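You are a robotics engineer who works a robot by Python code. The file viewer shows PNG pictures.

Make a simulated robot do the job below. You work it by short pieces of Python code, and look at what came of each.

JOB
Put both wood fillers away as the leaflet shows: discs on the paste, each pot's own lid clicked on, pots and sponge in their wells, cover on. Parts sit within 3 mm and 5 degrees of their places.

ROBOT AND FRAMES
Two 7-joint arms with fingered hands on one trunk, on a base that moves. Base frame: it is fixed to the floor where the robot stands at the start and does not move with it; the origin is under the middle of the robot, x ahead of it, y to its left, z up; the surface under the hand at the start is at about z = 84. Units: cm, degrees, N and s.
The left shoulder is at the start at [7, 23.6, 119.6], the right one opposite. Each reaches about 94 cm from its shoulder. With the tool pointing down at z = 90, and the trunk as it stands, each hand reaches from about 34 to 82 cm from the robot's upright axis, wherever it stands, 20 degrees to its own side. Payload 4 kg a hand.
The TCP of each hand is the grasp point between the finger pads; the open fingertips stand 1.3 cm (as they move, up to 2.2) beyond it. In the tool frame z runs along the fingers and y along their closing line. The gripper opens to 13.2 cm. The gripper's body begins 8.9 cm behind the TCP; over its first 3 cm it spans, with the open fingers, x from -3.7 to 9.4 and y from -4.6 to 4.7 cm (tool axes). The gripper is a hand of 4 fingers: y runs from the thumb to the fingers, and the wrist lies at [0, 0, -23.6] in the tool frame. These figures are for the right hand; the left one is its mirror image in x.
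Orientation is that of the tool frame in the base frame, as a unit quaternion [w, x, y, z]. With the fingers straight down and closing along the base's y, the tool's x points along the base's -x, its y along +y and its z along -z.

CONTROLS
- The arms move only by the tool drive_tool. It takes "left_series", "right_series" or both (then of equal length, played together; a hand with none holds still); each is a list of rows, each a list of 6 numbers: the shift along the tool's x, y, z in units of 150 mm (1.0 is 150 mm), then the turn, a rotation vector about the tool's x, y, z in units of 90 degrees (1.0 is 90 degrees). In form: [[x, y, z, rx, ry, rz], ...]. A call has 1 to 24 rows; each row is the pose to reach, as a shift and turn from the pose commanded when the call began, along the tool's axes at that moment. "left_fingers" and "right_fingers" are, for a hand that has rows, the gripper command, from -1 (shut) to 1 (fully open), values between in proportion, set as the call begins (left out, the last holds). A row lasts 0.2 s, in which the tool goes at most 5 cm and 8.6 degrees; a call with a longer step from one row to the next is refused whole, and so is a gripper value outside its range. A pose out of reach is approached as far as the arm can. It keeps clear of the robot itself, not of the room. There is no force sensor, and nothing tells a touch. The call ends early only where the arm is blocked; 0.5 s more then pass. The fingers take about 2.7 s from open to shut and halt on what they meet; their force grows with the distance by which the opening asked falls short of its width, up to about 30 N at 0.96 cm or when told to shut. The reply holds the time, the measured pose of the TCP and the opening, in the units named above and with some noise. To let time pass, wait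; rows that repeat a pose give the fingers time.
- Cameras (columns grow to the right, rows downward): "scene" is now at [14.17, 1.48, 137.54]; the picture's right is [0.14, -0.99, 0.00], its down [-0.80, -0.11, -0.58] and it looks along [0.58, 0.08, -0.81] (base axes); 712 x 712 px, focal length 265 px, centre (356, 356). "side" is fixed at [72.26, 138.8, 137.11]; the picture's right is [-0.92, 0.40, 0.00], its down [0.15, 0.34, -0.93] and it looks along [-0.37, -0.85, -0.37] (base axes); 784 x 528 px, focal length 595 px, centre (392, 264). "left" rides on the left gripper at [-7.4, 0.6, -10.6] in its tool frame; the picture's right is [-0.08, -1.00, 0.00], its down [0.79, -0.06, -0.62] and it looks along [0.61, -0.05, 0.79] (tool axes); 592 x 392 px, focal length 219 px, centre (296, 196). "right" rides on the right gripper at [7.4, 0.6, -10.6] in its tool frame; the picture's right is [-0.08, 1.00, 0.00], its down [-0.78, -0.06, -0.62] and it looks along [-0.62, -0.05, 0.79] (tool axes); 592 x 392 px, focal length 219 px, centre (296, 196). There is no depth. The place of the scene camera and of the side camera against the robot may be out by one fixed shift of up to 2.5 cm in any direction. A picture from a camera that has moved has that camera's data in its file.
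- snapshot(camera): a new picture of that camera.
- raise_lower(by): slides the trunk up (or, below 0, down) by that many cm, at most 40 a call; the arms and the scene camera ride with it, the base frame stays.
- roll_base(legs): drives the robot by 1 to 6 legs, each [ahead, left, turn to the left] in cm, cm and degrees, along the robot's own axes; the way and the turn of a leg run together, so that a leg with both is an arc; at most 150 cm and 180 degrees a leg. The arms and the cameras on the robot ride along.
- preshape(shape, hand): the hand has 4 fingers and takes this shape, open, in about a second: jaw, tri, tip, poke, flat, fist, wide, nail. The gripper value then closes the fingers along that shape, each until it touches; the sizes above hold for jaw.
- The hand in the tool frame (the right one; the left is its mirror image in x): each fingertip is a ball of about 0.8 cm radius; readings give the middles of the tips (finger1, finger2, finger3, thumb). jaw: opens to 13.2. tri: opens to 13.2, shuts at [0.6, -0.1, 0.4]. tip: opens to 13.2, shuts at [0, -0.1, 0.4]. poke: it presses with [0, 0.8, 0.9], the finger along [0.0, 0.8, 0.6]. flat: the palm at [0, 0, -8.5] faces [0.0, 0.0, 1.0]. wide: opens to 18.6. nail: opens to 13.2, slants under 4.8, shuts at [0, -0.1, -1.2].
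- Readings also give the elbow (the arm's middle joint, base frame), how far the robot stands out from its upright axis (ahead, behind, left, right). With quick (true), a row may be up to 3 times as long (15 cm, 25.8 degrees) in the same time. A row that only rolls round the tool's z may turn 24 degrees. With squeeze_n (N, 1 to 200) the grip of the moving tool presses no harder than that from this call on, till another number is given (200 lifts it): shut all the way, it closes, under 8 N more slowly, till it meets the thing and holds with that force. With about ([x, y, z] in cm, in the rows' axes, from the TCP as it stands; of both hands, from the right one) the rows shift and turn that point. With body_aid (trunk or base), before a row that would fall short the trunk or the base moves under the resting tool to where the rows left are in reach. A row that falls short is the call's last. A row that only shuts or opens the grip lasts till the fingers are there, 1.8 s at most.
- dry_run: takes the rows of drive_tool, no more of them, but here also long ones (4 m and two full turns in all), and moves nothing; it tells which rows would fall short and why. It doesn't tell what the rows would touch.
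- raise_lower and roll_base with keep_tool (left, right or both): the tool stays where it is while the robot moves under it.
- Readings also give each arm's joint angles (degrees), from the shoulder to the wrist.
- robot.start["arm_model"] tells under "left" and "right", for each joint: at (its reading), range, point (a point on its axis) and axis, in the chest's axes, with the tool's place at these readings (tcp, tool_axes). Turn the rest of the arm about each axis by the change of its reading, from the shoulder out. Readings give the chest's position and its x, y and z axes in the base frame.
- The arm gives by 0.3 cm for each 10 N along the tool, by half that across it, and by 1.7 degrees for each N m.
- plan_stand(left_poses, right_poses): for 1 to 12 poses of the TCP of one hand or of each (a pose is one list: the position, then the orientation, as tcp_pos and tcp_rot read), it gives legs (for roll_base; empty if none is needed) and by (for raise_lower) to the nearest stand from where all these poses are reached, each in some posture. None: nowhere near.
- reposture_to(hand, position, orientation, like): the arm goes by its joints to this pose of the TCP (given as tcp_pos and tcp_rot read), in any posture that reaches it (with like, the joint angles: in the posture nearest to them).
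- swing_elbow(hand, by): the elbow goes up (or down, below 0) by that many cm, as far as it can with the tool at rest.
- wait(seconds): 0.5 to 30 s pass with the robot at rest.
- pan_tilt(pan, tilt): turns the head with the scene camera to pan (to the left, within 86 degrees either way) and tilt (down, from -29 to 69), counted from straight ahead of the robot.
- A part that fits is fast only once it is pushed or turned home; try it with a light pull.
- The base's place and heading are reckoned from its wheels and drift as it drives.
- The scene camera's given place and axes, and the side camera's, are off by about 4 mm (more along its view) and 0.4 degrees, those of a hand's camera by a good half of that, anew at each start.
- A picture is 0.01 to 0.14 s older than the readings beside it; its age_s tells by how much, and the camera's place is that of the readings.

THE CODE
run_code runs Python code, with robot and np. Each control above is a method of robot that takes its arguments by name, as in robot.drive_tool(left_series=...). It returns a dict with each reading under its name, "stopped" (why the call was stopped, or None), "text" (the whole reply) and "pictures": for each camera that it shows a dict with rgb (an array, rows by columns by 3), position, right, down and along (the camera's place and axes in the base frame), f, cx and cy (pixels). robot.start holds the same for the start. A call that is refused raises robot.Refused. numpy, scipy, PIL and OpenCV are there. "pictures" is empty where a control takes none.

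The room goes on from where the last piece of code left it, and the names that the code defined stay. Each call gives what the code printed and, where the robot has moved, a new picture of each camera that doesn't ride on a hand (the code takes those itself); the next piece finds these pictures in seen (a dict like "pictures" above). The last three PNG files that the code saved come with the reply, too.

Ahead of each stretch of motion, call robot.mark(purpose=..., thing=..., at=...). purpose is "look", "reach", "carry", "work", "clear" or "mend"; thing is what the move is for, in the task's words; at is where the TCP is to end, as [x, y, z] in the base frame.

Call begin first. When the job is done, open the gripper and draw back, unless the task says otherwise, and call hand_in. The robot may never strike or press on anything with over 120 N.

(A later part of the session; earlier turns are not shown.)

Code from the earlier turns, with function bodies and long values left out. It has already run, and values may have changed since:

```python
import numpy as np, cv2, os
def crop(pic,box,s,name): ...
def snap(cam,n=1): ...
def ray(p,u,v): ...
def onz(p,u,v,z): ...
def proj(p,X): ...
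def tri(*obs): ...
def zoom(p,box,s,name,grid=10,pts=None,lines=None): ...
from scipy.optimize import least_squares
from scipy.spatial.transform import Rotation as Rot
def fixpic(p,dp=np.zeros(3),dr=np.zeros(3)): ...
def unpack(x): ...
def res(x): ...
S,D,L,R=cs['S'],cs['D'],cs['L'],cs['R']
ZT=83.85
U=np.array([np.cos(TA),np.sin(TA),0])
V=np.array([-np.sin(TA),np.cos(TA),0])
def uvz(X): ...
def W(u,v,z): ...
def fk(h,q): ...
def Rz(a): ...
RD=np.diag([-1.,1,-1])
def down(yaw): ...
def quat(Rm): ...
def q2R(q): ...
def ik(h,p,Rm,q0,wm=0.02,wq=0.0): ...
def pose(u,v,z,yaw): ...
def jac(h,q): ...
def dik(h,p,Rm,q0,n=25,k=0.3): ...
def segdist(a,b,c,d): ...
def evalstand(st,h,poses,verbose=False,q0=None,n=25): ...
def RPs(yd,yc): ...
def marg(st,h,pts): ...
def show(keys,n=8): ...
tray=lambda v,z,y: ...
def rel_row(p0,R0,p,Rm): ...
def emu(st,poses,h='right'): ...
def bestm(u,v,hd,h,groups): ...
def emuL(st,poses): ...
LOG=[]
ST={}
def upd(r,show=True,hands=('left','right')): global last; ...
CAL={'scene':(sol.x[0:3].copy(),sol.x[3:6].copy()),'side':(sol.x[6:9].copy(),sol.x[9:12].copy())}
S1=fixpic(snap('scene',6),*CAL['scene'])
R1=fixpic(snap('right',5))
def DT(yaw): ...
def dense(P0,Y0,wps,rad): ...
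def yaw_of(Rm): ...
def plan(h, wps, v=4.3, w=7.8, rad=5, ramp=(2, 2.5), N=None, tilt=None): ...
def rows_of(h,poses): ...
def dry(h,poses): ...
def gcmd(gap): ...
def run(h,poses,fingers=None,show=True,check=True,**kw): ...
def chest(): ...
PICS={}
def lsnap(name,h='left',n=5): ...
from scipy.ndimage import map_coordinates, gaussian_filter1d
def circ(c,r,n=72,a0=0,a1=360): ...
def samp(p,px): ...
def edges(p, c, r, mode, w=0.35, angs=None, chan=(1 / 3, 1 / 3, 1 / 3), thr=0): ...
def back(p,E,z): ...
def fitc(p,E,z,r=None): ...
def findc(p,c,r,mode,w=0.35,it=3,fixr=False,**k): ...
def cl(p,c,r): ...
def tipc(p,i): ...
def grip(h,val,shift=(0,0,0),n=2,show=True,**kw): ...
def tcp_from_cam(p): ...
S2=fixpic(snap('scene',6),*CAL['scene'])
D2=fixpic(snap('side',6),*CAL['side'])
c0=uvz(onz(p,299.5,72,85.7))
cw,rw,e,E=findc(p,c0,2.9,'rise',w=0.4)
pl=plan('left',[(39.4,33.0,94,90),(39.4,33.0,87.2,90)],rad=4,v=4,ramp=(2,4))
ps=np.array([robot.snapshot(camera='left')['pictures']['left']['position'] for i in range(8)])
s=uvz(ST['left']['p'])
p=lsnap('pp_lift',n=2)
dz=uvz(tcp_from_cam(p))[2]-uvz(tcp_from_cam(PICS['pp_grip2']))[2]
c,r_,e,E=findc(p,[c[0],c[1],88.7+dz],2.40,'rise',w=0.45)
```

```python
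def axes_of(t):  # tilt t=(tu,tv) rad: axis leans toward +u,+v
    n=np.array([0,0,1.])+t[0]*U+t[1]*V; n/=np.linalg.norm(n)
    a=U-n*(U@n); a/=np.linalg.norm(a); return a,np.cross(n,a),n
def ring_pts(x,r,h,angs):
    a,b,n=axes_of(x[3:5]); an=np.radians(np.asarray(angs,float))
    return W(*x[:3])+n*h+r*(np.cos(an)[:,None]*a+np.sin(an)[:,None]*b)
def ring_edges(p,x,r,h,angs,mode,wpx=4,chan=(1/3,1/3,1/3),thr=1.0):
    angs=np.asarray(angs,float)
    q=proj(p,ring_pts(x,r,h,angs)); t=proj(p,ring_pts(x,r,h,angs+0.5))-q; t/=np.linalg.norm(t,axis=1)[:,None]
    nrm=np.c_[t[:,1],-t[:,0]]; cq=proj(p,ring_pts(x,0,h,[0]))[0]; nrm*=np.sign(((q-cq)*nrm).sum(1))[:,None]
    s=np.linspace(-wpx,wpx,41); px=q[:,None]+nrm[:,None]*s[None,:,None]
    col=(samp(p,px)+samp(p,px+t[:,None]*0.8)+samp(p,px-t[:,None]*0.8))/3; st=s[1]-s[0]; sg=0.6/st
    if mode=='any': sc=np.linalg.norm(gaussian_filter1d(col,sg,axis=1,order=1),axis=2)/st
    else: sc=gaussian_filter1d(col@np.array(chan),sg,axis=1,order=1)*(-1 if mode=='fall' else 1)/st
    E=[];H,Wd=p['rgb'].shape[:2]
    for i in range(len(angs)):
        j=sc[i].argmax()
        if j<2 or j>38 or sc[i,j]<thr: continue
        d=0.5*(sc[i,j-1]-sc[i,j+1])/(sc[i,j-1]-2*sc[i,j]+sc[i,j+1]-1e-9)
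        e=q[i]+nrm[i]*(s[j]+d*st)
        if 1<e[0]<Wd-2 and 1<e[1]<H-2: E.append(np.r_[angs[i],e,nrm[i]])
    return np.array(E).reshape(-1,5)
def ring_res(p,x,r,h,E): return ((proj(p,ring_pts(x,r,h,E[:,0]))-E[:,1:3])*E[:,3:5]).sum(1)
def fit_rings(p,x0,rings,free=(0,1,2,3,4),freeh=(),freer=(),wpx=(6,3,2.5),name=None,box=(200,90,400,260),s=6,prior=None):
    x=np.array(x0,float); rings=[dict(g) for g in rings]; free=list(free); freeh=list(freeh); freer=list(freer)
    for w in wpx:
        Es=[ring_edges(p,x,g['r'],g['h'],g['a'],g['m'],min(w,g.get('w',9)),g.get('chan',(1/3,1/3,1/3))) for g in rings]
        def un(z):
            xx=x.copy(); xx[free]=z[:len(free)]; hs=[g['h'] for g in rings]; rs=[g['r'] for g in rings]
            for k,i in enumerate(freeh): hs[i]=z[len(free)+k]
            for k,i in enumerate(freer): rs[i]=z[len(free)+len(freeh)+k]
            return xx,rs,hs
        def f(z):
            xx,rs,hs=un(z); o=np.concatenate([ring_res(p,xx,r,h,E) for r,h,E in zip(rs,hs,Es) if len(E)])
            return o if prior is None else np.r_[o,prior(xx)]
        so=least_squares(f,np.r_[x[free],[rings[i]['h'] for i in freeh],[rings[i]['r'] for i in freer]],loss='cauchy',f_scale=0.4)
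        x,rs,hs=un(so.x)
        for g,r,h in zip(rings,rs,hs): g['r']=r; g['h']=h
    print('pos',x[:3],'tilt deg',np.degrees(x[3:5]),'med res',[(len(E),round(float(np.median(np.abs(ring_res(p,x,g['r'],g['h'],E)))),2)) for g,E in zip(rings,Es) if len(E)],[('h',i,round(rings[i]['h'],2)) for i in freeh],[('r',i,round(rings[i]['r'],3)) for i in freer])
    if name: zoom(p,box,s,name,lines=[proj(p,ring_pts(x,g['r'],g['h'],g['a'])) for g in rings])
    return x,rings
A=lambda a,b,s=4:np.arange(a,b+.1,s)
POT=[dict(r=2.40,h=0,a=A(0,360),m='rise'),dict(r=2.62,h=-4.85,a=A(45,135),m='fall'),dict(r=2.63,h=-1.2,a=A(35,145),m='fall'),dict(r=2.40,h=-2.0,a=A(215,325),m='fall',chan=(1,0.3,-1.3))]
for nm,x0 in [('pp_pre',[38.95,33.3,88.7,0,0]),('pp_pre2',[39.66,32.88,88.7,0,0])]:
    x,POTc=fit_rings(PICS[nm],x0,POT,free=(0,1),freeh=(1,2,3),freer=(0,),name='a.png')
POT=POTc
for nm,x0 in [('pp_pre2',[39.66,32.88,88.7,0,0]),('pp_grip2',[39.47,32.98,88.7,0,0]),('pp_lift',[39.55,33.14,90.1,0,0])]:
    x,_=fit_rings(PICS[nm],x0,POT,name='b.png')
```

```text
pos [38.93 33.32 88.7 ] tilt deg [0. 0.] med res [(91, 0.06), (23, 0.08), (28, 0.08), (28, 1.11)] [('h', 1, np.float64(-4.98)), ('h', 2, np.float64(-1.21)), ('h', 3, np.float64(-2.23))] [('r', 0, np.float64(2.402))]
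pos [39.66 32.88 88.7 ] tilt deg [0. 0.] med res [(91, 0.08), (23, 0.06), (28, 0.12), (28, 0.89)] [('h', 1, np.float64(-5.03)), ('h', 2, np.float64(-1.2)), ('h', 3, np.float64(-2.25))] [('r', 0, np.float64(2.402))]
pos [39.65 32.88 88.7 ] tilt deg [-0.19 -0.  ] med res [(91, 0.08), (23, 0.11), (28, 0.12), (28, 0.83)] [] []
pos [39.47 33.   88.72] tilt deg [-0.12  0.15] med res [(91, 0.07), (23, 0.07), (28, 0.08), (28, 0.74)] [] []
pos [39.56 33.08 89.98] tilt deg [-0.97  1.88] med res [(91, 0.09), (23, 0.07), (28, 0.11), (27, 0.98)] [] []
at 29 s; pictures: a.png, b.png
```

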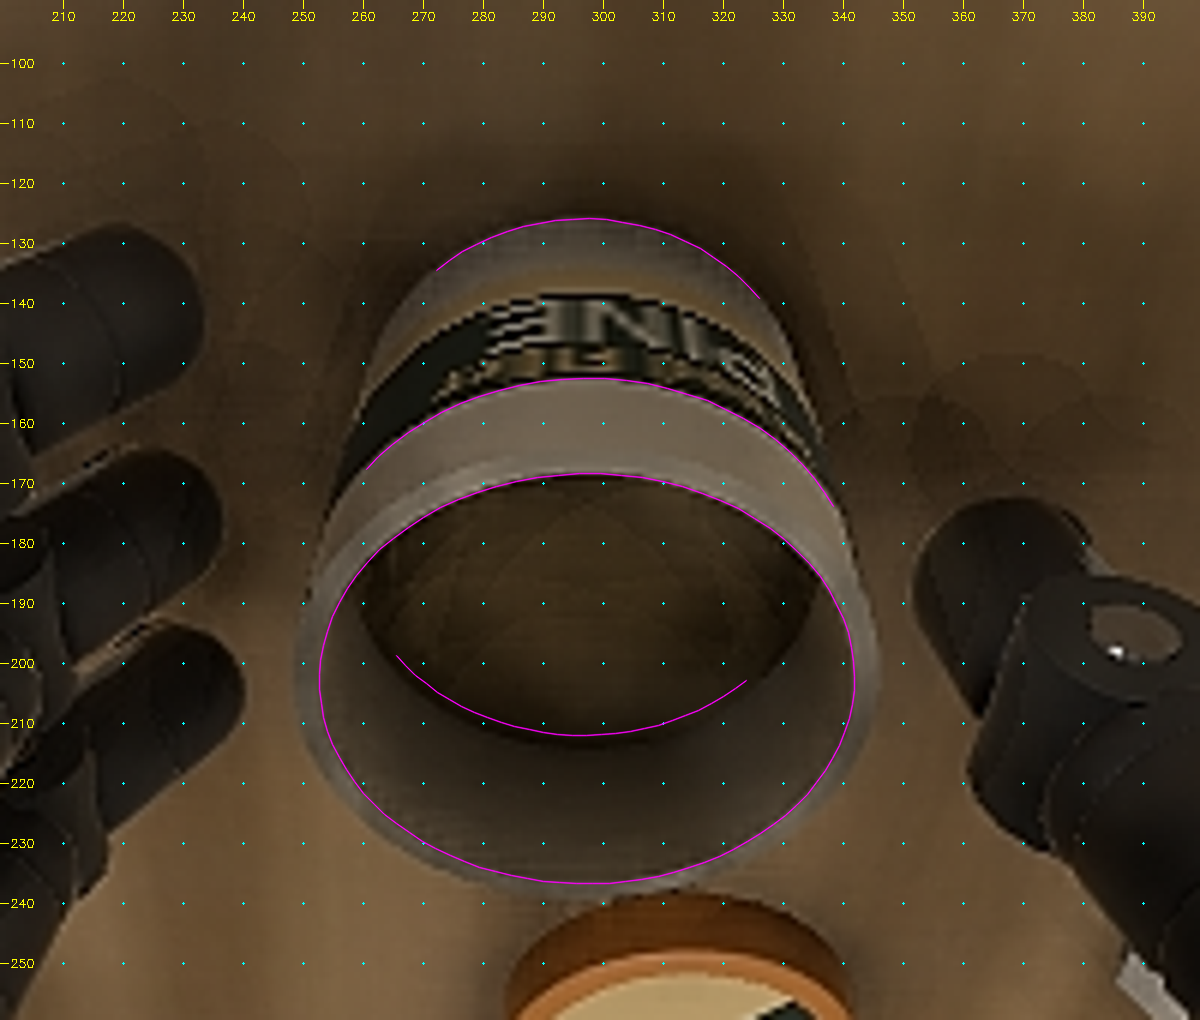

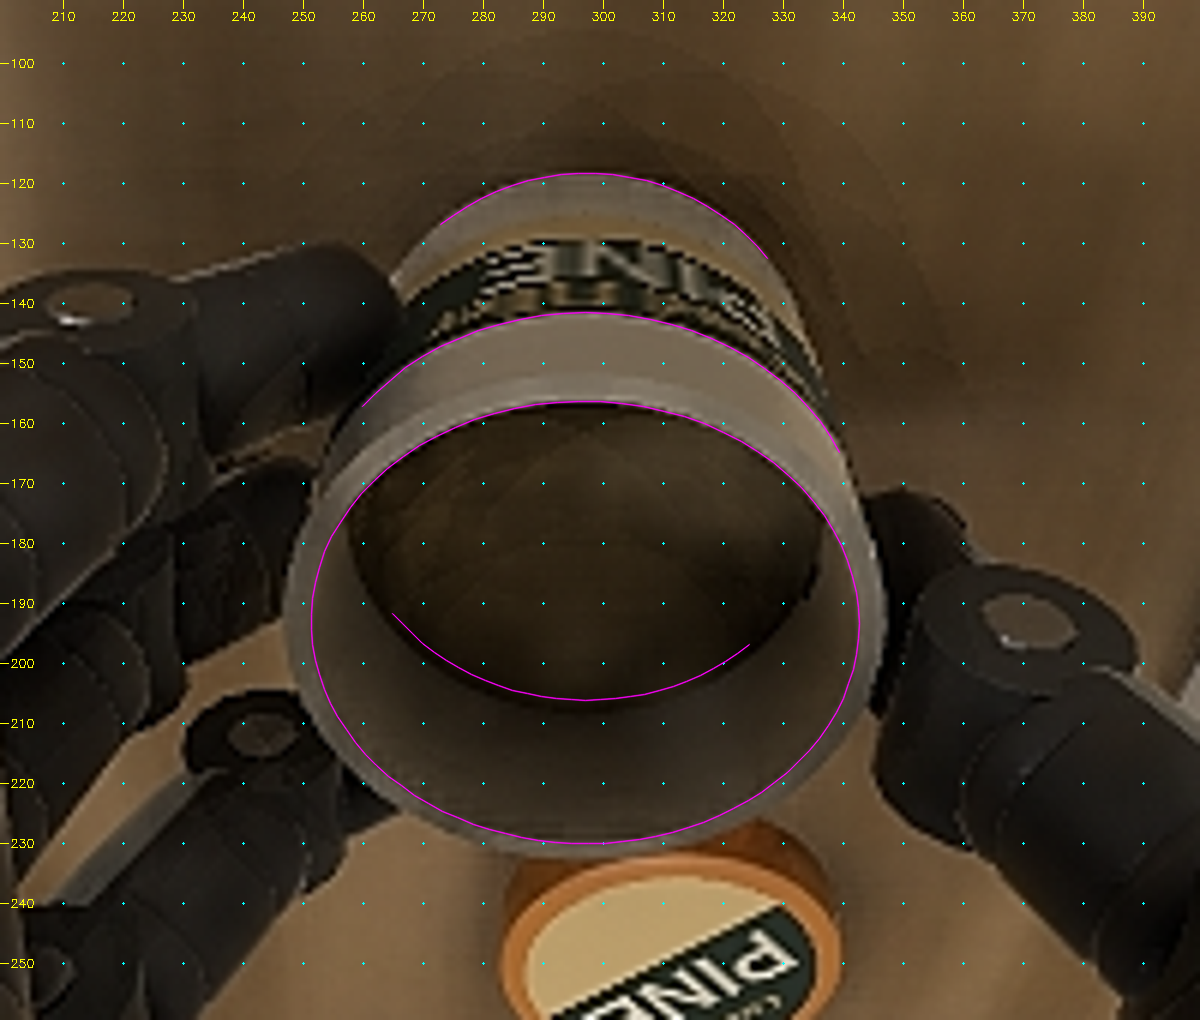

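```python
POT=POT[:3]
def camR(p):
    M=np.c_[p['right'],p['down'],p['along']]; u_,s_,vt=np.linalg.svd(M); return u_@vt
def mount(h):
    ps=[p for p in PICS.values() if p['hand']==h]
    Rs=Rot.from_matrix([p['R'].T@camR(p) for p in ps]); Rm=Rs.mean().as_matrix()
    ts=np.array([(camR(p)@Rm.T).T@(p['position']-p['tcp']) for p in ps])
    return ts.mean(0),Rm,ts.std(0),np.degrees((Rs*Rs.mean().inv()).as_rotvec().std(0))
MT={'left':mount('left')}; print(MT)
def toolpose(p):
    t,Rm=MT[p['hand']][:2]; Rt=camR(p)@Rm.T; return p['position']-Rt@t,Rt
def usecam(p):
    ST[p['hand']]['p'],ST[p['hand']]['R']=toolpose(p)
def inhand(p,x):
    pt,Rt=toolpose(p); n=axes_of(x[3:5])[2]
    return Rt.T@(W(*x[:3])-pt),Rt.T@n
def tool_for(held,target,yaw):
    # tool pose that puts the held point at target with its axis upright
    c,n=held; R0=DT(yaw); n0=R0@n; w=np.cross(n0,[0,0,1.]); 
    Rt=Rot.from_rotvec(w).as_matrix()@R0
    return uvz(W(*target)-Rt@c),w
def predict(p,held):
    pt,Rt=toolpose(p); c=uvz(pt+Rt@held[0]); n=uvz(Rt@held[1]); return np.r_[c,n[:2]/n[2]]
p=PICS['pp_lift']; x,_=fit_rings(p,[39.55,33.1,90,0,0],POT); held=inhand(p,x); print(held); usecam(p)
tp,w=tool_for(held,(41.01,67.56,91.8),90); print(tp,np.degrees(w))
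s=uvz(ST['left']['p'])
pl=plan('left',[(s[0],s[1],92.5,90),(tp[0],tp[1],92.5,90),(*tp,90)],rad=[3,2],v=3.8,ramp=(2,4),tilt=w)
r=run('left',pl)
p=lsnap('pp_over',n=2)
x,_=fit_rings(p,predict(p,held),POT,name='a.png',box=(200,30,400,260),s=5); print(inhand(p,x))
```

```text
{'left': (array([ -7.44,   0.42, -10.65]), array([[-0.08,  0.79,  0.61],
       [-1.  , -0.06, -0.05],
       [-0.  , -0.62,  0.79]]), array([0.06, 0.09, 0.06]), array([0.06, 0.09, 0.1 ]))}
pos [39.56 33.08 89.99] tilt deg [-0.91  1.9 ] med res [(91, 0.09), (23, 0.05), (28, 0.11)] [] []
(array([-0.23, -0.22, -1.58]), array([-0.03,  0.01, -1.  ]))
[40.77 67.37 90.22] [ 1.82  0.45 -0.  ]
t 32.5 stopped None base [17.12, 19.37, -4.3] chest z 142.53
  left uvz [40.85 67.49 90.41] yaw 89.9 tilt [-0.85  1.64] gap 3.95 q [  79.   82. -122.  116.  -51.  -20.  -67.] 
     tips [[-2.36, 2.48, 0.53], [0.02, 3.07, 0.42], [2.34, 1.37, 0.59], [0.02, -3.2, 0.28]]
pos [41.03 67.54 91.89] tilt deg [-0.19 -0.71] med res [(91, 0.06), (23, 0.04), (28, 0.16)] [] []
(array([-0.2 , -0.22, -1.57]), array([-0.01,  0.02, -1.  ]))
at 33 s; pictures: scene, side, a.png
```

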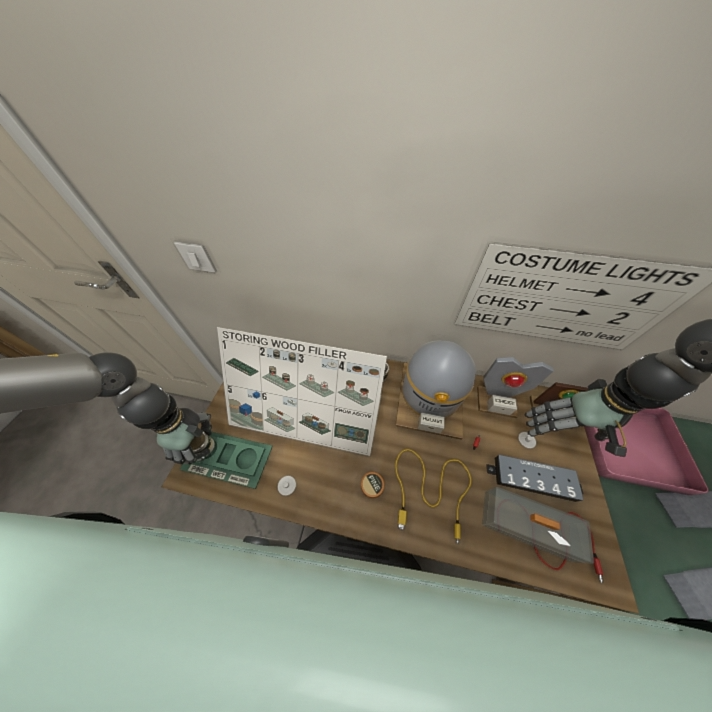

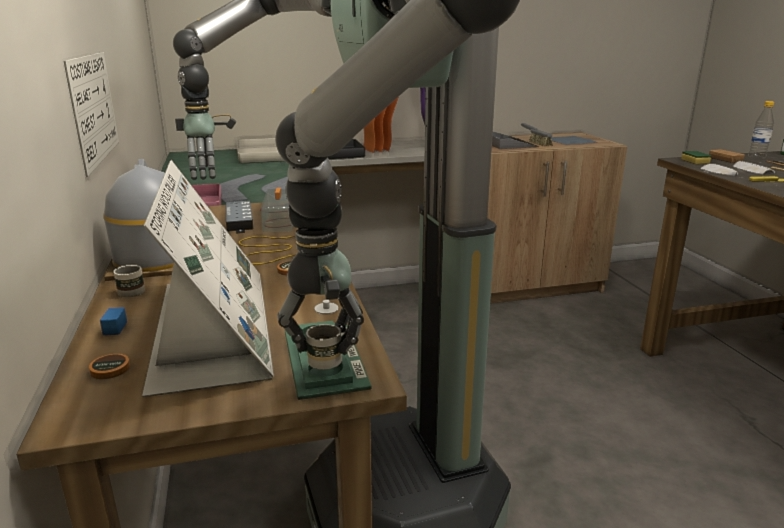

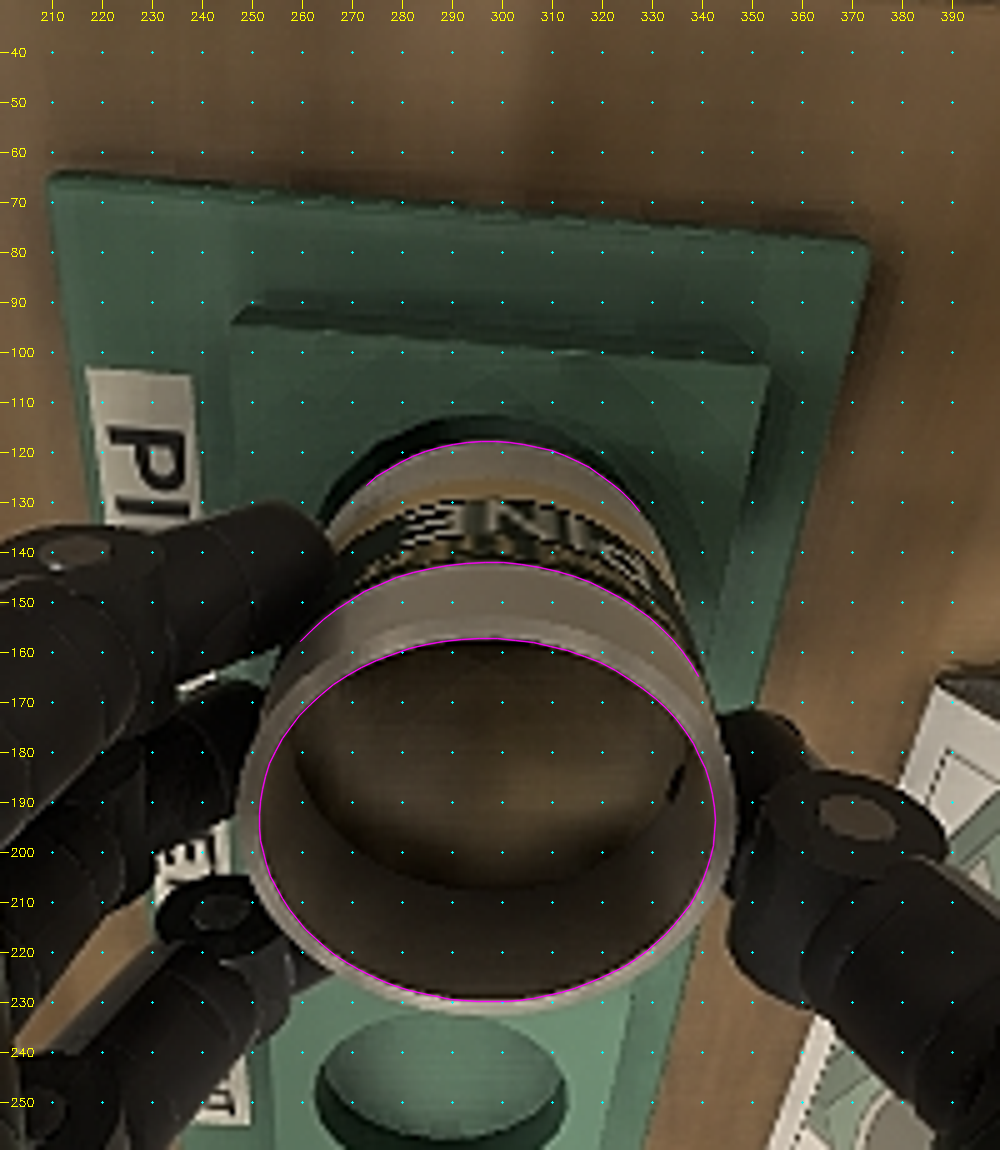

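```python
def frameT(x):  # x: u,v,z,yaw(rad),tu,tv
    a,b,n=axes_of(x[4:6]); c,s=np.cos(x[3]),np.sin(x[3])
    return W(*x[:3]),np.c_[c*a+s*b,-s*a+c*b,n]
def seg(a,b,n=None,m=0.06):
    a=np.array(a,float);b=np.array(b,float); n=n or max(6,int(np.linalg.norm(b-a)*3))
    return lambda t:a+(b-a)*t[:,None],np.linspace(m,1-m,n)
def tray_model(d):
    bu,bv,su,sv,wv,wr,pu0,pu1,pv,ph=d; M={}
    cs_=[(-1,-1),(1,-1),(1,1),(-1,1)]
    for nm,(hu0,hu1,hv,z) in dict(B=(bu,bu,bv,0),S=(su,su,sv,0),P=(pu0,pu1,pv,ph)).items():
        P4=[(-hu0,-hv,z),(hu1,-hv,z),(hu1,hv,z),(-hu0,hv,z)]
        for k,e in enumerate(['-v','+u','+v','-u']): M[nm+e]=seg(P4[k],P4[(k+1)%4],n={'B':[20,50],'S':[14,10],'P':[24,50]}[nm][k%2])
    for nm,s in (('Wp',1),('Ww',-1)):
        M[nm]=((lambda t,s=s:np.c_[wr*np.cos(t*2*np.pi),s*wv+wr*np.sin(t*2*np.pi),0*t]),np.arange(60)/60)
    return M
def model_edges(p,x,M,keys,wpx,mask=None,thr=1.2):
    o,Rm=frameT(x); out={}; H,Wd=p['rgb'].shape[:2]
    for k in keys:
        f,ts=M[k]; Xw=o+f(ts)@Rm.T
        q=proj(p,Xw); t=proj(p,o+f(ts+1e-3)@Rm.T)-q; t/=np.linalg.norm(t,axis=1)[:,None]; nrm=np.c_[t[:,1],-t[:,0]]
        s=np.linspace(-wpx,wpx,41); px=q[:,None]+nrm[:,None]*s[None,:,None]; st=s[1]-s[0]
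        col=(samp(p,px)+samp(p,px+t[:,None])+samp(p,px-t[:,None]))/3
        sc=np.linalg.norm(gaussian_filter1d(col,0.6/st,axis=1,order=1),axis=2)/st; E=[]
        for i in range(len(ts)):
            if not(4<q[i,0]<Wd-5 and 4<q[i,1]<H-5) or (Xw[i]-p['position'])@p['along']<1: continue
            if mask is not None and mask[int(q[i,1]),int(q[i,0])]: continue
            j=sc[i].argmax()
            if j<2 or j>38 or sc[i,j]<thr: continue
            dd=0.5*(sc[i,j-1]-sc[i,j+1])/(sc[i,j-1]-2*sc[i,j]+sc[i,j+1]-1e-9)
            E.append(np.r_[ts[i],q[i]+nrm[i]*(s[j]+dd*st),nrm[i]])
        if E: out[k]=np.array(E)
    return out
def model_res(p,x,M,Es):
    o,Rm=frameT(x); return {k:((proj(p,o+M[k][0](E[:,0])@Rm.T)-E[:,1:3])*E[:,3:5]).sum(1) for k,E in Es.items()}
def notgreen(p,k=7):
    im=cv2.GaussianBlur(p['rgb'],(3,3),0).astype(float); g=(im[...,1]>im[...,0]*1.08+1)
    return cv2.dilate((~g).astype(np.uint8),np.ones((k,k),np.uint8))>0
def fit_model(p,x0,mf,d0,keys,free=(0,1,3),freed=(),wpx=(4,2.5,2),mask=None,name=None,box=(170,0,430,260),s=4.5,quiet=False,sig=0.3):
    x=np.array(x0,float); d=np.array(d0,float); free=list(free); freed=list(freed)
    for w in wpx:
        Es=model_edges(p,x,mf(d),keys,w,mask)
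        def un(z):
            xx=x.copy(); dd=d.copy(); xx[free]=z[:len(free)]; dd[freed]=z[len(free):]; return xx,dd
        def f(z):
            xx,dd=un(z); return np.r_[np.concatenate(list(model_res(p,xx,mf(dd),Es).values())),(xx[4:6]-x0[4:6])/np.radians(sig)*0.3]
        so=least_squares(f,np.r_[x[free],d[freed]],loss='cauchy',f_scale=0.4); x,d=un(so.x)
    rs=model_res(p,x,mf(d),Es)
    if not quiet: print('pose',x[:3],'yaw,tilt',np.degrees(x[3:]),'dims',d if freed else '',{k:(len(v),round(float(np.median(v)),2),round(float(np.median(abs(v))),2)) for k,v in rs.items()})
    if name:
        o,Rm=frameT(x); M=mf(d)
        zoom(p,box,s,name,lines=[proj(p,o+M[k][0](M[k][1])@Rm.T) for k in keys],pts=None)
    return x,d
TD=np.array([3.6,9.45,2.66,1.65,5.85,2.74,6.1,4.85,10.8,-1.35])
KEYS=['B-v','B+u','B+v','B-u','S-v','S+u','S+v','S-u','Wp','Ww']
p=PICS['pp_well']
xT,TD1=fit_model(p,np.array([41.02,61.71,85.8,0,0,0.]),tray_model,TD,KEYS,free=(0,1,3,4,5),freed=(0,1,2,3,4,5),mask=notgreen(p,5),name='a.png')
p=PICS['pp_over']
for fr in [(0,1,3,4,5),(0,1,2,3,4,5)]:
    xo,_=fit_model(p,xT,tray_model,TD1,KEYS,free=fr,mask=notgreen(p,3),name='b.png',box=(170,40,430,300))
    o,Rm=frameT(xo); print('pine well',uvz(o+Rm@[0,TD1[4],0]))
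xp,_=fit_rings(p,predict(p,held),POT); print('pot bottom',uvz(ring_pts(xp,0,-5,[0])[0]))
```

```text
pose [41.02 61.74 85.8 ] yaw,tilt [ 0.1  -0.   -0.28] dims [ 3.59  9.43  2.66  1.66  5.84  2.72  6.1   4.85 10.8  -1.35] {'B+u': (33, 0.02, 0.12), 'B+v': (20, -0.0, 0.07), 'B-u': (23, -0.02, 0.13), 'S-v': (5, -0.15, 0.15), 'S+u': (10, 0.04, 0.06), 'S+v': (14, 0.01, 0.12), 'S-u': (3, -0.1, 0.1), 'Wp': (60, -0.04, 0.11), 'Ww': (6, 0.04, 0.09)}
pose [40.93 61.7  85.8 ] yaw,tilt [ 0.03  0.07 -0.53] dims  {'B+u': (28, -0.13, 0.17), 'B+v': (20, 0.06, 0.13), 'B-u': (17, -0.13, 0.13), 'Wp': (18, -0.2, 0.21), 'Ww': (54, 0.04, 0.1)}
pine well [40.92 67.54 85.85]
pose [40.93 61.67 85.72] yaw,tilt [ 0.03  0.02 -0.16] dims  {'B+u': (28, -0.04, 0.09), 'B+v': (20, 0.11, 0.15), 'B-u': (17, 0.09, 0.13), 'Wp': (18, -0.2, 0.2), 'Ww': (54, 0.02, 0.06)}
pine well [40.93 67.51 85.74]
pos [41.03 67.54 91.89] tilt deg [-0.19 -0.71] med res [(91, 0.06), (23, 0.04), (28, 0.16)] [] []
pot bottom [41.04 67.6  86.89]
at 33 s; pictures: a.png, b.png
```

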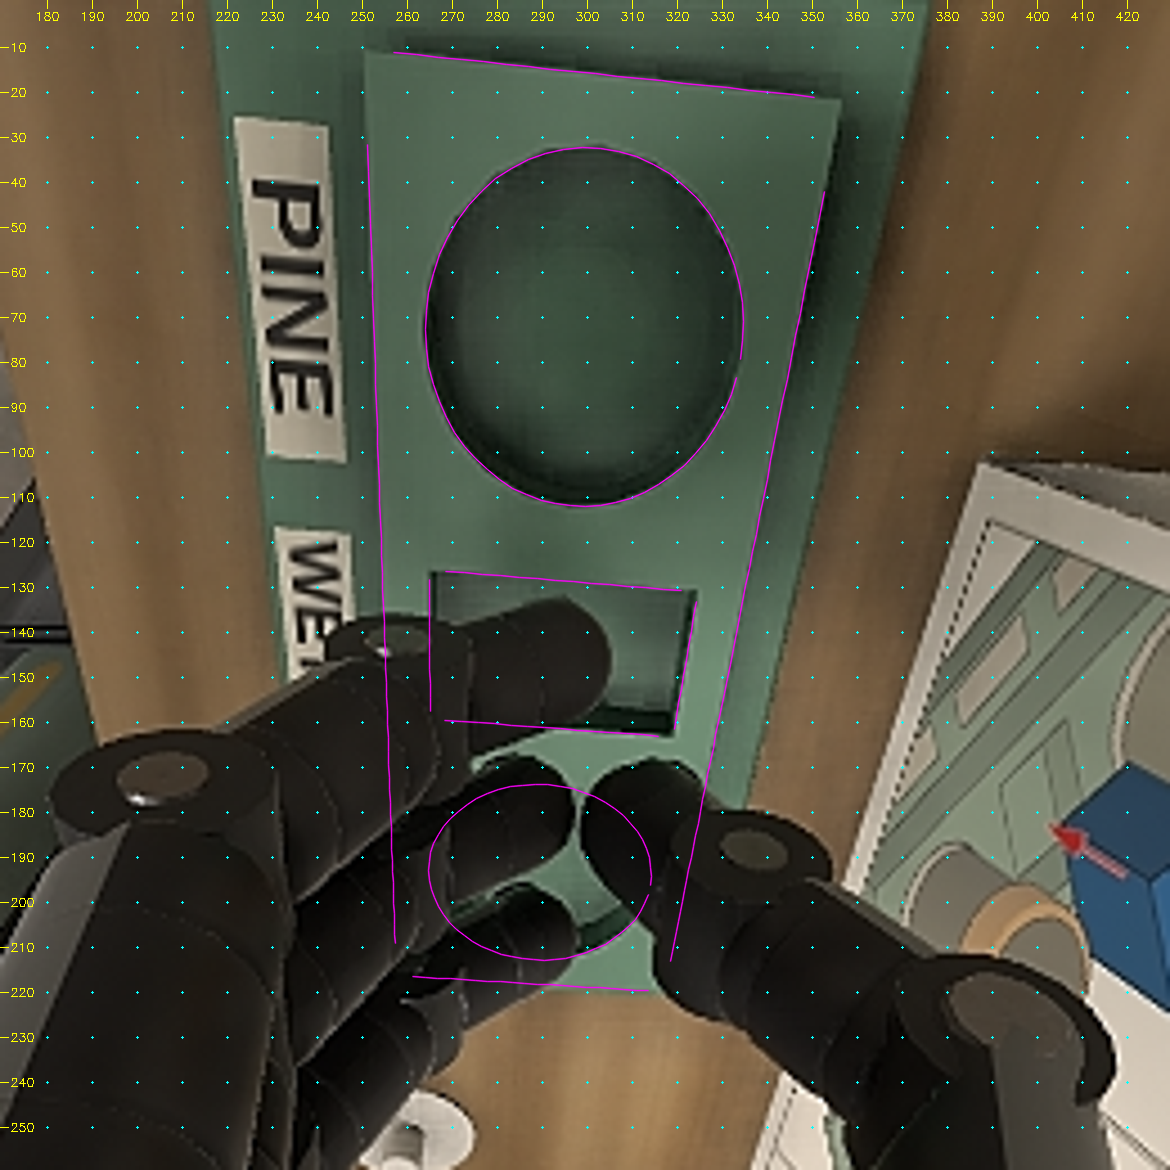

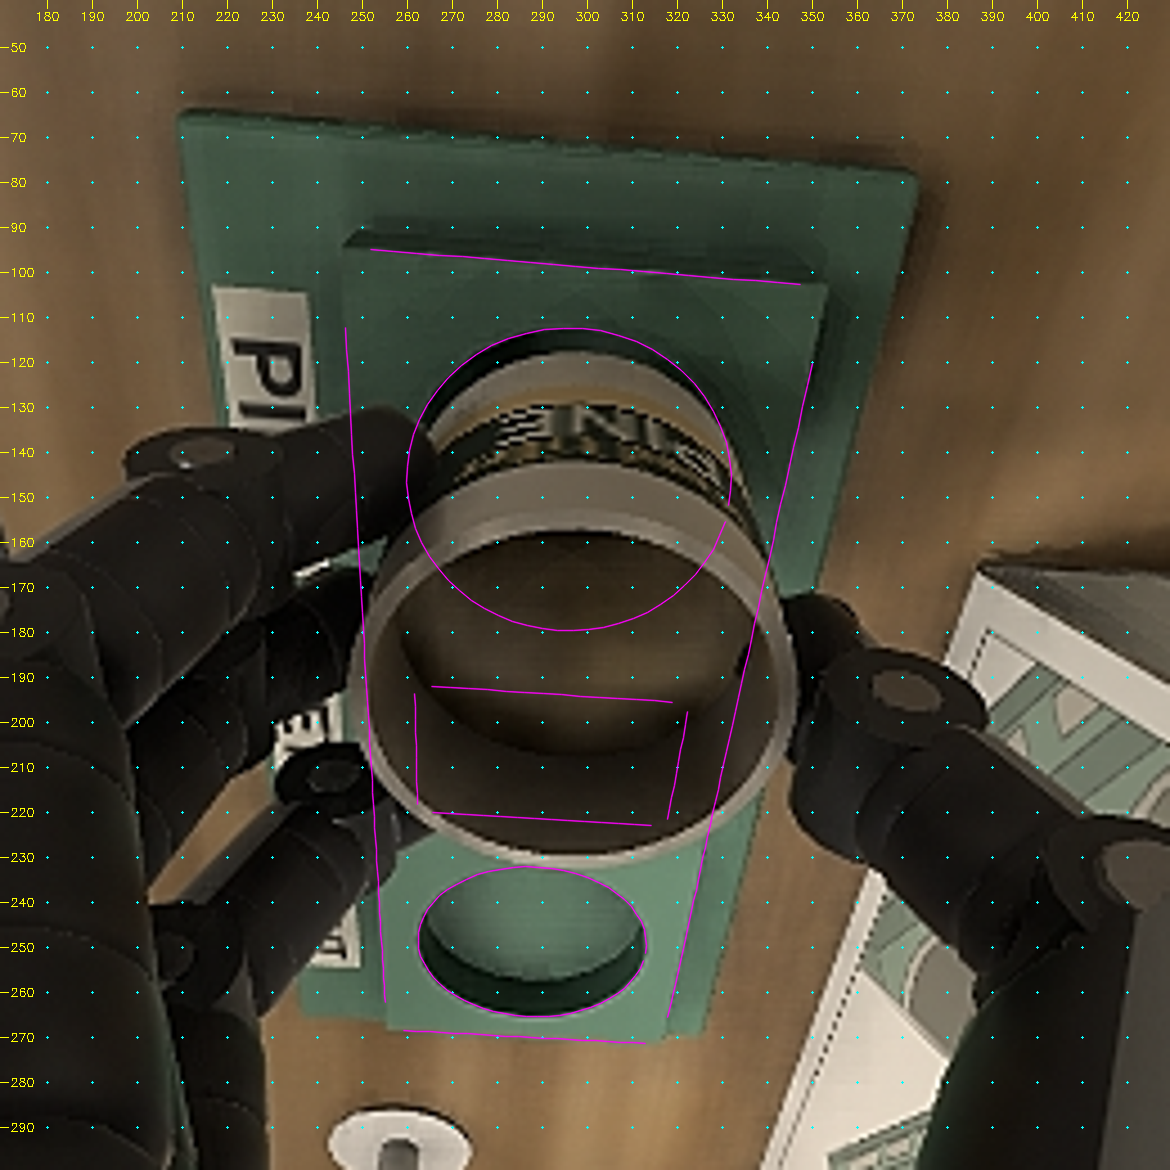

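```python
def nudge(h,pts,fingers=None,rot=None,show=True,**kw):
    # pts: list of shifts (du,dv,dz) from the present commanded pose, one per row
    Rm=ST[h]['R']; rows=[]
    for i,d in enumerate(pts):
        rv=np.zeros(3) if rot is None else Rm.T@np.asarray(rot)*min(1,(i+1)/2)
        rows.append(list(Rm.T@W(*d)/15)+list(np.degrees(rv)/90))
    a={h+'_series':rows}
    if fingers is not None: a[h+'_fingers']=fingers
    r=upd(robot.drive_tool(**a,**kw),show,(h,))
    return r
def wellpos(x,s): o,Rm=frameT(x); return uvz(o+Rm@[0,s*TD1[4],0])
r=nudge('left',[(-0.08,-0.05,-0.3),(-0.11,-0.07,-0.7),(-0.11,-0.07,-1.0),(-0.11,-0.07,-1.3),(-0.11,-0.07,-1.6)])
p=lsnap('pp_in1',n=2)
xo,_=fit_model(p,xo,tray_model,TD1,KEYS,free=(0,1,2,3,4,5),mask=notgreen(p,3)); print('well',wellpos(xo,1))
xp,_=fit_rings(p,predict(p,held),[POT[0],POT[2]]); print('pot bottom',uvz(ring_pts(xp,0,-5,[0])[0]),inhand(p,xp))
zoom(p,(200,70,400,260),5,'a.png')
```

```text
t 33.8 stopped None base [17.12, 19.37, -4.3] chest z 142.53
  left uvz [40.81 67.35 88.65] yaw 89.9 tilt [-0.85  1.64] gap 3.95 q [  76.   80. -123.  114.  -48.  -20.  -67.] 
     tips [[-2.36, 2.48, 0.53], [0.02, 3.07, 0.42], [2.34, 1.37, 0.59], [0.02, -3.2, 0.28]]
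pose [40.85 61.81 85.67] yaw,tilt [-0.04  0.17 -0.06] dims  {'B+u': (34, -0.02, 0.08), 'B+v': (20, 0.05, 0.18), 'B-u': (20, -0.02, 0.12), 'S-v': (6, 0.23, 0.23), 'S+u': (1, -0.02, 0.02), 'Wp': (9, -0.13, 0.16), 'Ww': (60, 0.02, 0.08)}
well [40.85 67.65 85.68]
pos [40.98 67.46 90.15] tilt deg [-0.03 -0.75] med res [(91, 0.07), (28, 0.11)] [] []
pot bottom [40.98 67.52 85.15] (array([-0.21, -0.22, -1.57]), array([-0.01,  0.02, -1.  ]))
at 34 s; pictures: scene, side, a.png
```

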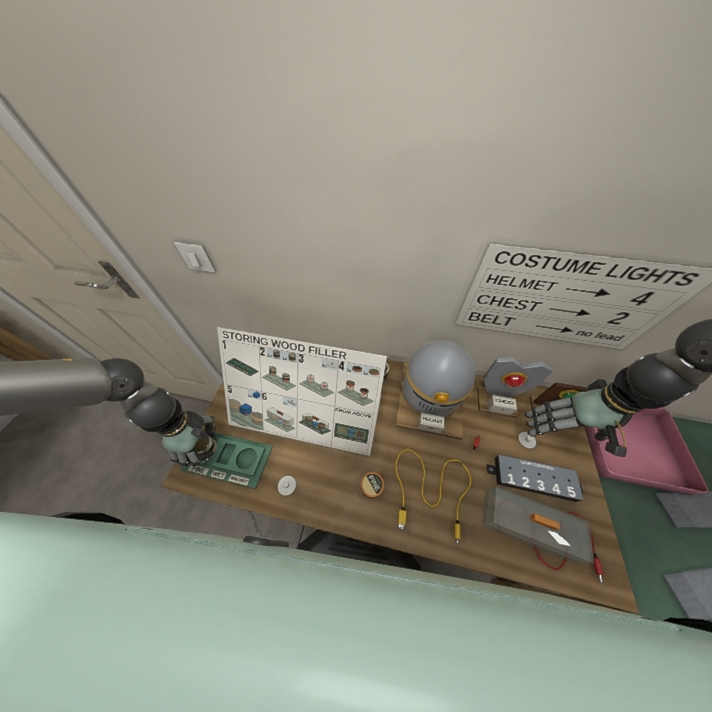

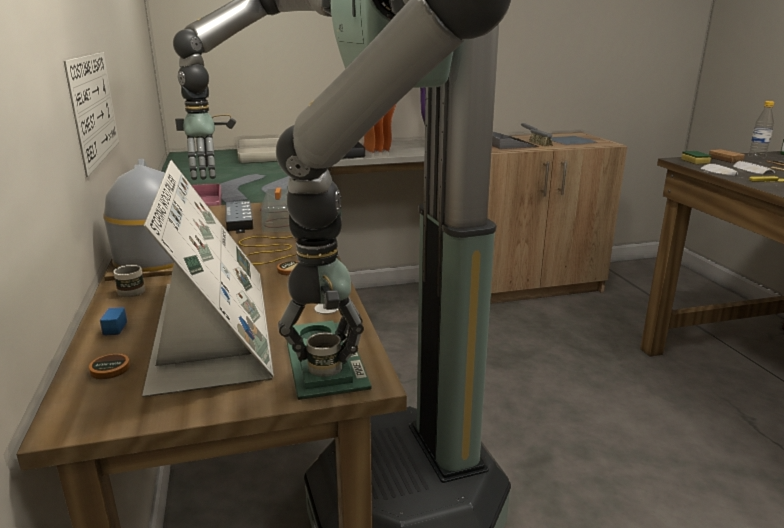

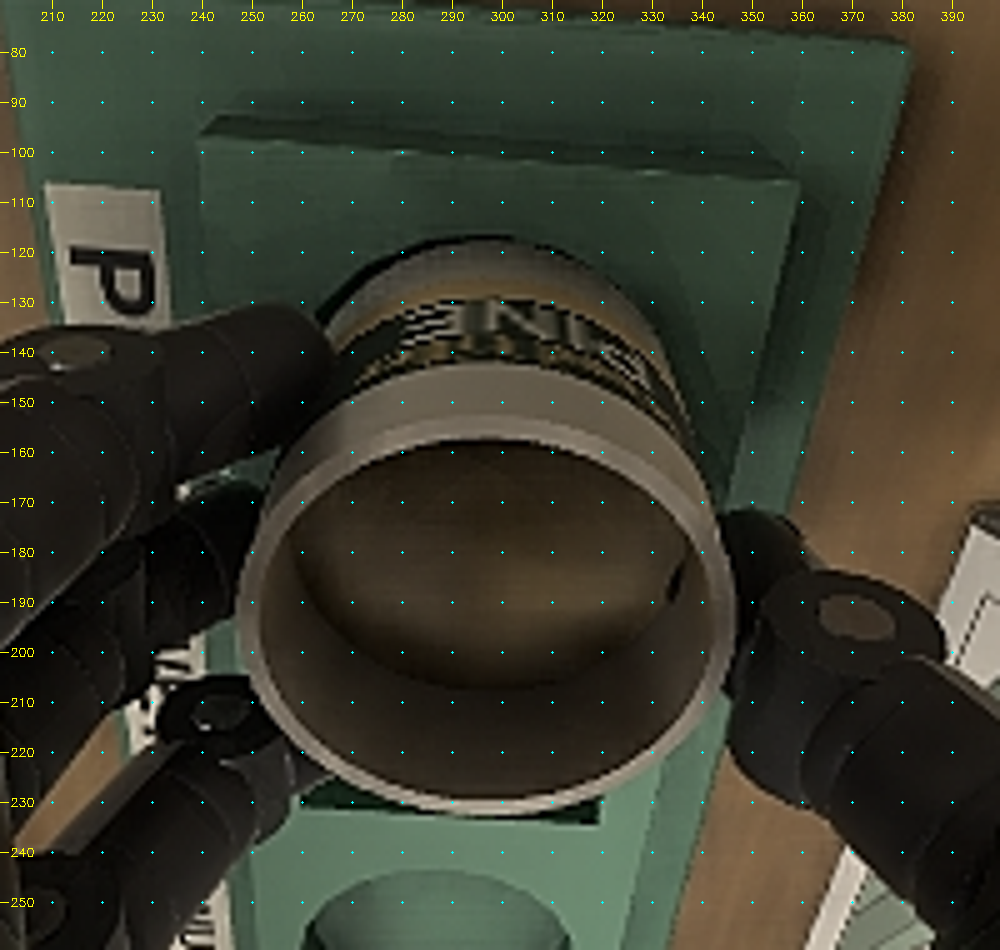

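```python
pw=PICS['pp_over']; xw,_=fit_model(pw,np.array([40.93,61.67,85.72,0,0,0.]),tray_model,TD1,KEYS,free=(0,1,2,3,4,5),mask=notgreen(pw,3),quiet=True)
_,rg_=fit_rings(pw,np.r_[wellpos(xw,-1),xw[4:6]],[dict(r=2.72,h=-1.35,a=A(230,310),m='fall')],free=(),freeh=(0,))
depth=-rg_[0]['h']; print('depth',depth)
dz=-(85.15-(85.68-depth))-0.12; print(dz)
r=nudge('left',[(-0.08,0.08,dz*0.3),(-0.1,0.1,dz*0.6),(-0.1,0.1,dz*0.85),(-0.1,0.1,dz)])
p=lsnap('pp_in2',n=2)
xo,_=fit_model(p,xo,tray_model,TD1,[k for k in KEYS if k!='Wp'],free=(0,1,2,3,4,5),mask=notgreen(p,3)); print('well',wellpos(xo,1))
xp,_=fit_rings(p,predict(p,held),[POT[0],POT[2]]); print('pot bottom',uvz(ring_pts(xp,0,-5,[0])[0]),inhand(p,xp))
zoom(p,(200,70,400,260),5,'a.png')
```

```text
pos [40.93 55.83 85.71] tilt deg [ 0.02 -0.13] med res [(21, 0.09)] [('h', 0, np.float64(-1.14))] []
depth 1.1383418910940712
-0.7283418910940708
t 34.9 stopped None base [17.12, 19.37, -4.3] chest z 142.53
  left uvz [40.68 67.5  87.95] yaw 89.9 tilt [-0.85  1.64] gap 3.9 q [  76.   80. -123.  113.  -47.  -20.  -68.] 
     tips [[-2.36, 2.48, 0.53], [-0.05, 3.01, 0.6], [2.34, 1.37, 0.59], [0.02, -3.2, 0.28]]
pose [40.85 61.74 85.83] yaw,tilt [ 0.01  0.21 -0.2 ] dims  {'B+u': (37, -0.05, 0.11), 'B+v': (20, 0.17, 0.25), 'B-u': (22, -0.06, 0.14), 'S-v': (14, 0.24, 0.24), 'S+u': (5, -0.01, 0.06), 'S-u': (2, -0.4, 0.4), 'Ww': (60, -0.01, 0.06)}
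well [40.85 67.58 85.85]
pos [40.82 67.52 89.64] tilt deg [ 0. -1.] med res [(91, 0.06), (28, 0.14)] [] []
pot bottom [40.82 67.61 84.64] (array([-0.2 , -0.22, -1.57]), array([-0.01,  0.02, -1.  ]))
at 35 s; pictures: scene, side, a.png
```

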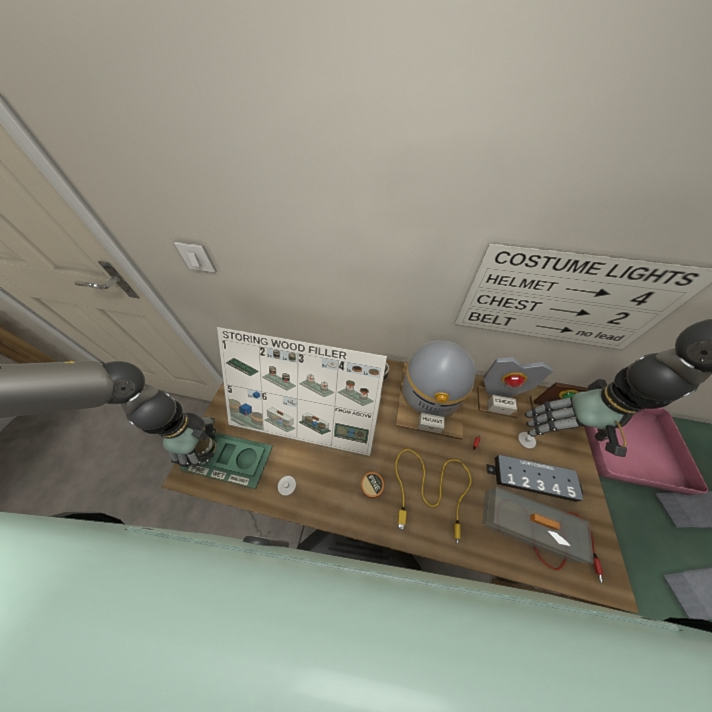

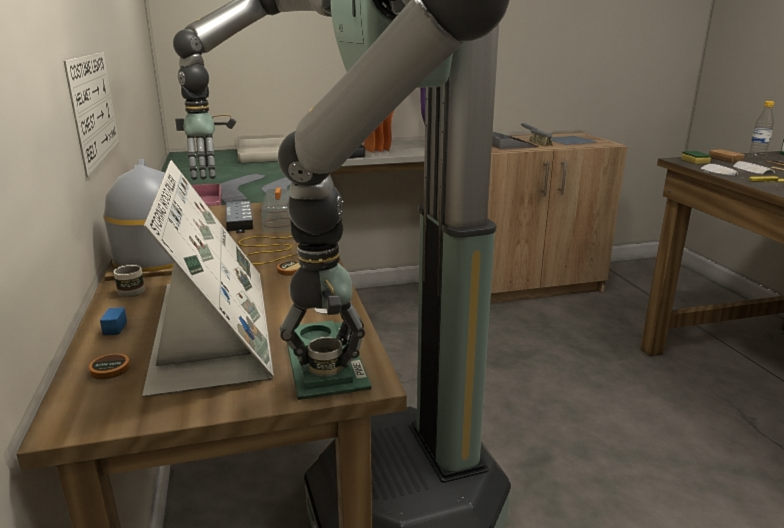

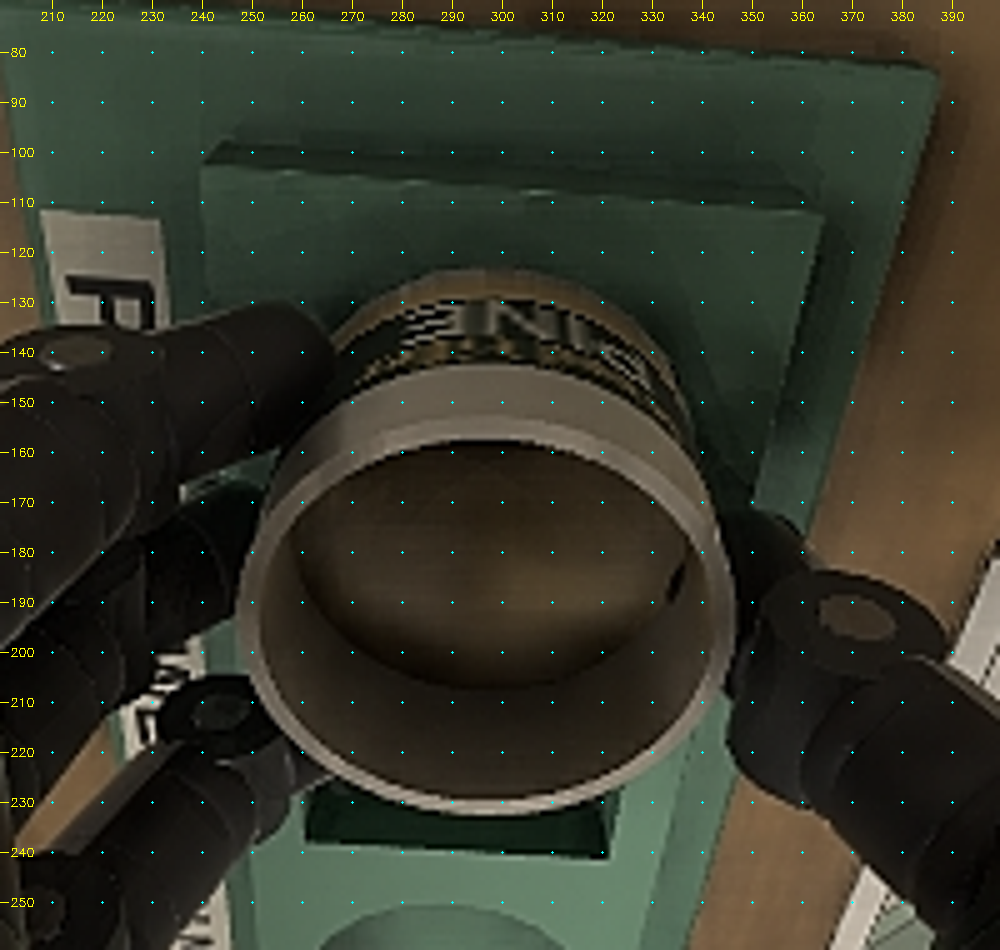

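```python
pr=np.array(robot.start['right_tcp_pos'])
pts=[proj(D,pr+RD@np.array([x,0,z])) for x in (-8,-6,-4,0,4,7.4,9.4) for z in (0,-9,-11,-13,-18,-23.6)]
zoom(D,(165,0,275,150),7,'a.png',pts=pts)
# helmet
for z in (90,93,95,97):
    Q=np.array([uvz(onz(R1,*uv,z))[:2] for uv in [(205,31),(222,43),(234,58),(241,75),(242,90),(239,103)]])
    Q2=np.array([uvz(onz(S1,*uv,z))[:2] for uv in [(407,385),(414,396),(428,403),(447,404),(464,397),(475,385)]])
    Q=np.r_[Q,Q2]; s=np.linalg.lstsq(np.c_[2*Q,np.ones(len(Q))],(Q**2).sum(1),rcond=None)[0]; rr=np.sqrt(s[2]+s[:2]@s[:2]); print(z,s[:2],rr,np.std(np.linalg.norm(Q-s[:2],axis=1)))
print('wpot',findc(R1,[74.5,25.6,88.8],2.5,'ridge',w=0.6)[:3])
print('wlid',findc(R1,[73.7,56.3,84.9],2.7,'ridge',w=0.6,chan=(1,0,0))[:3])
print('sponge',[uvz(onz(R1,*uv,86.7)) for uv in [(336.5,80.7),(356,83),(353,97.7),(333.7,95)]])
print('leaf top',uvz(onz(R1,255,39,110.35)),uvz(onz(R1,564,37.5,110.35)),'base',uvz(onz(R1,273,54,84)),'far edge',uvz(onz(R1,300,113,ZT)))
zoom(R1,(150,10,330,140),7,'b.png',lines=[cl(R1,[71.6,9.0,z],9.6) for z in (85,95)])
```

```text
90 [72.59  7.91] 9.123597403090203 0.7723151579493638
93 [71.62  8.63] 9.051074290076839 0.5502048868289726
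95 [70.87  9.1 ] 8.997110234279452 0.5445762449532457
97 [70.05  9.57] 8.939895598961412 0.655050686638556
wpot (array([74.53, 25.58, 88.8 ]), np.float64(2.499589742008238), np.float64(0.04744825877931147))
wlid (array([73.81, 56.48, 84.9 ]), np.float64(2.7487534326487433), np.float64(0.042600750226335915))
sponge [array([73.01, 39.52, 86.7 ]), array([73.54, 44.45, 86.7 ]), array([76.99, 44.24, 86.7 ]), array([76.33, 39.17, 86.7 ])]
leaf top [ 63.55  23.91 110.35] [ 63.52  66.03 110.35] base [67.6  23.84 84.  ] far edge [81.74 30.55 83.85]
at 35 s; pictures: a.png, b.png
```

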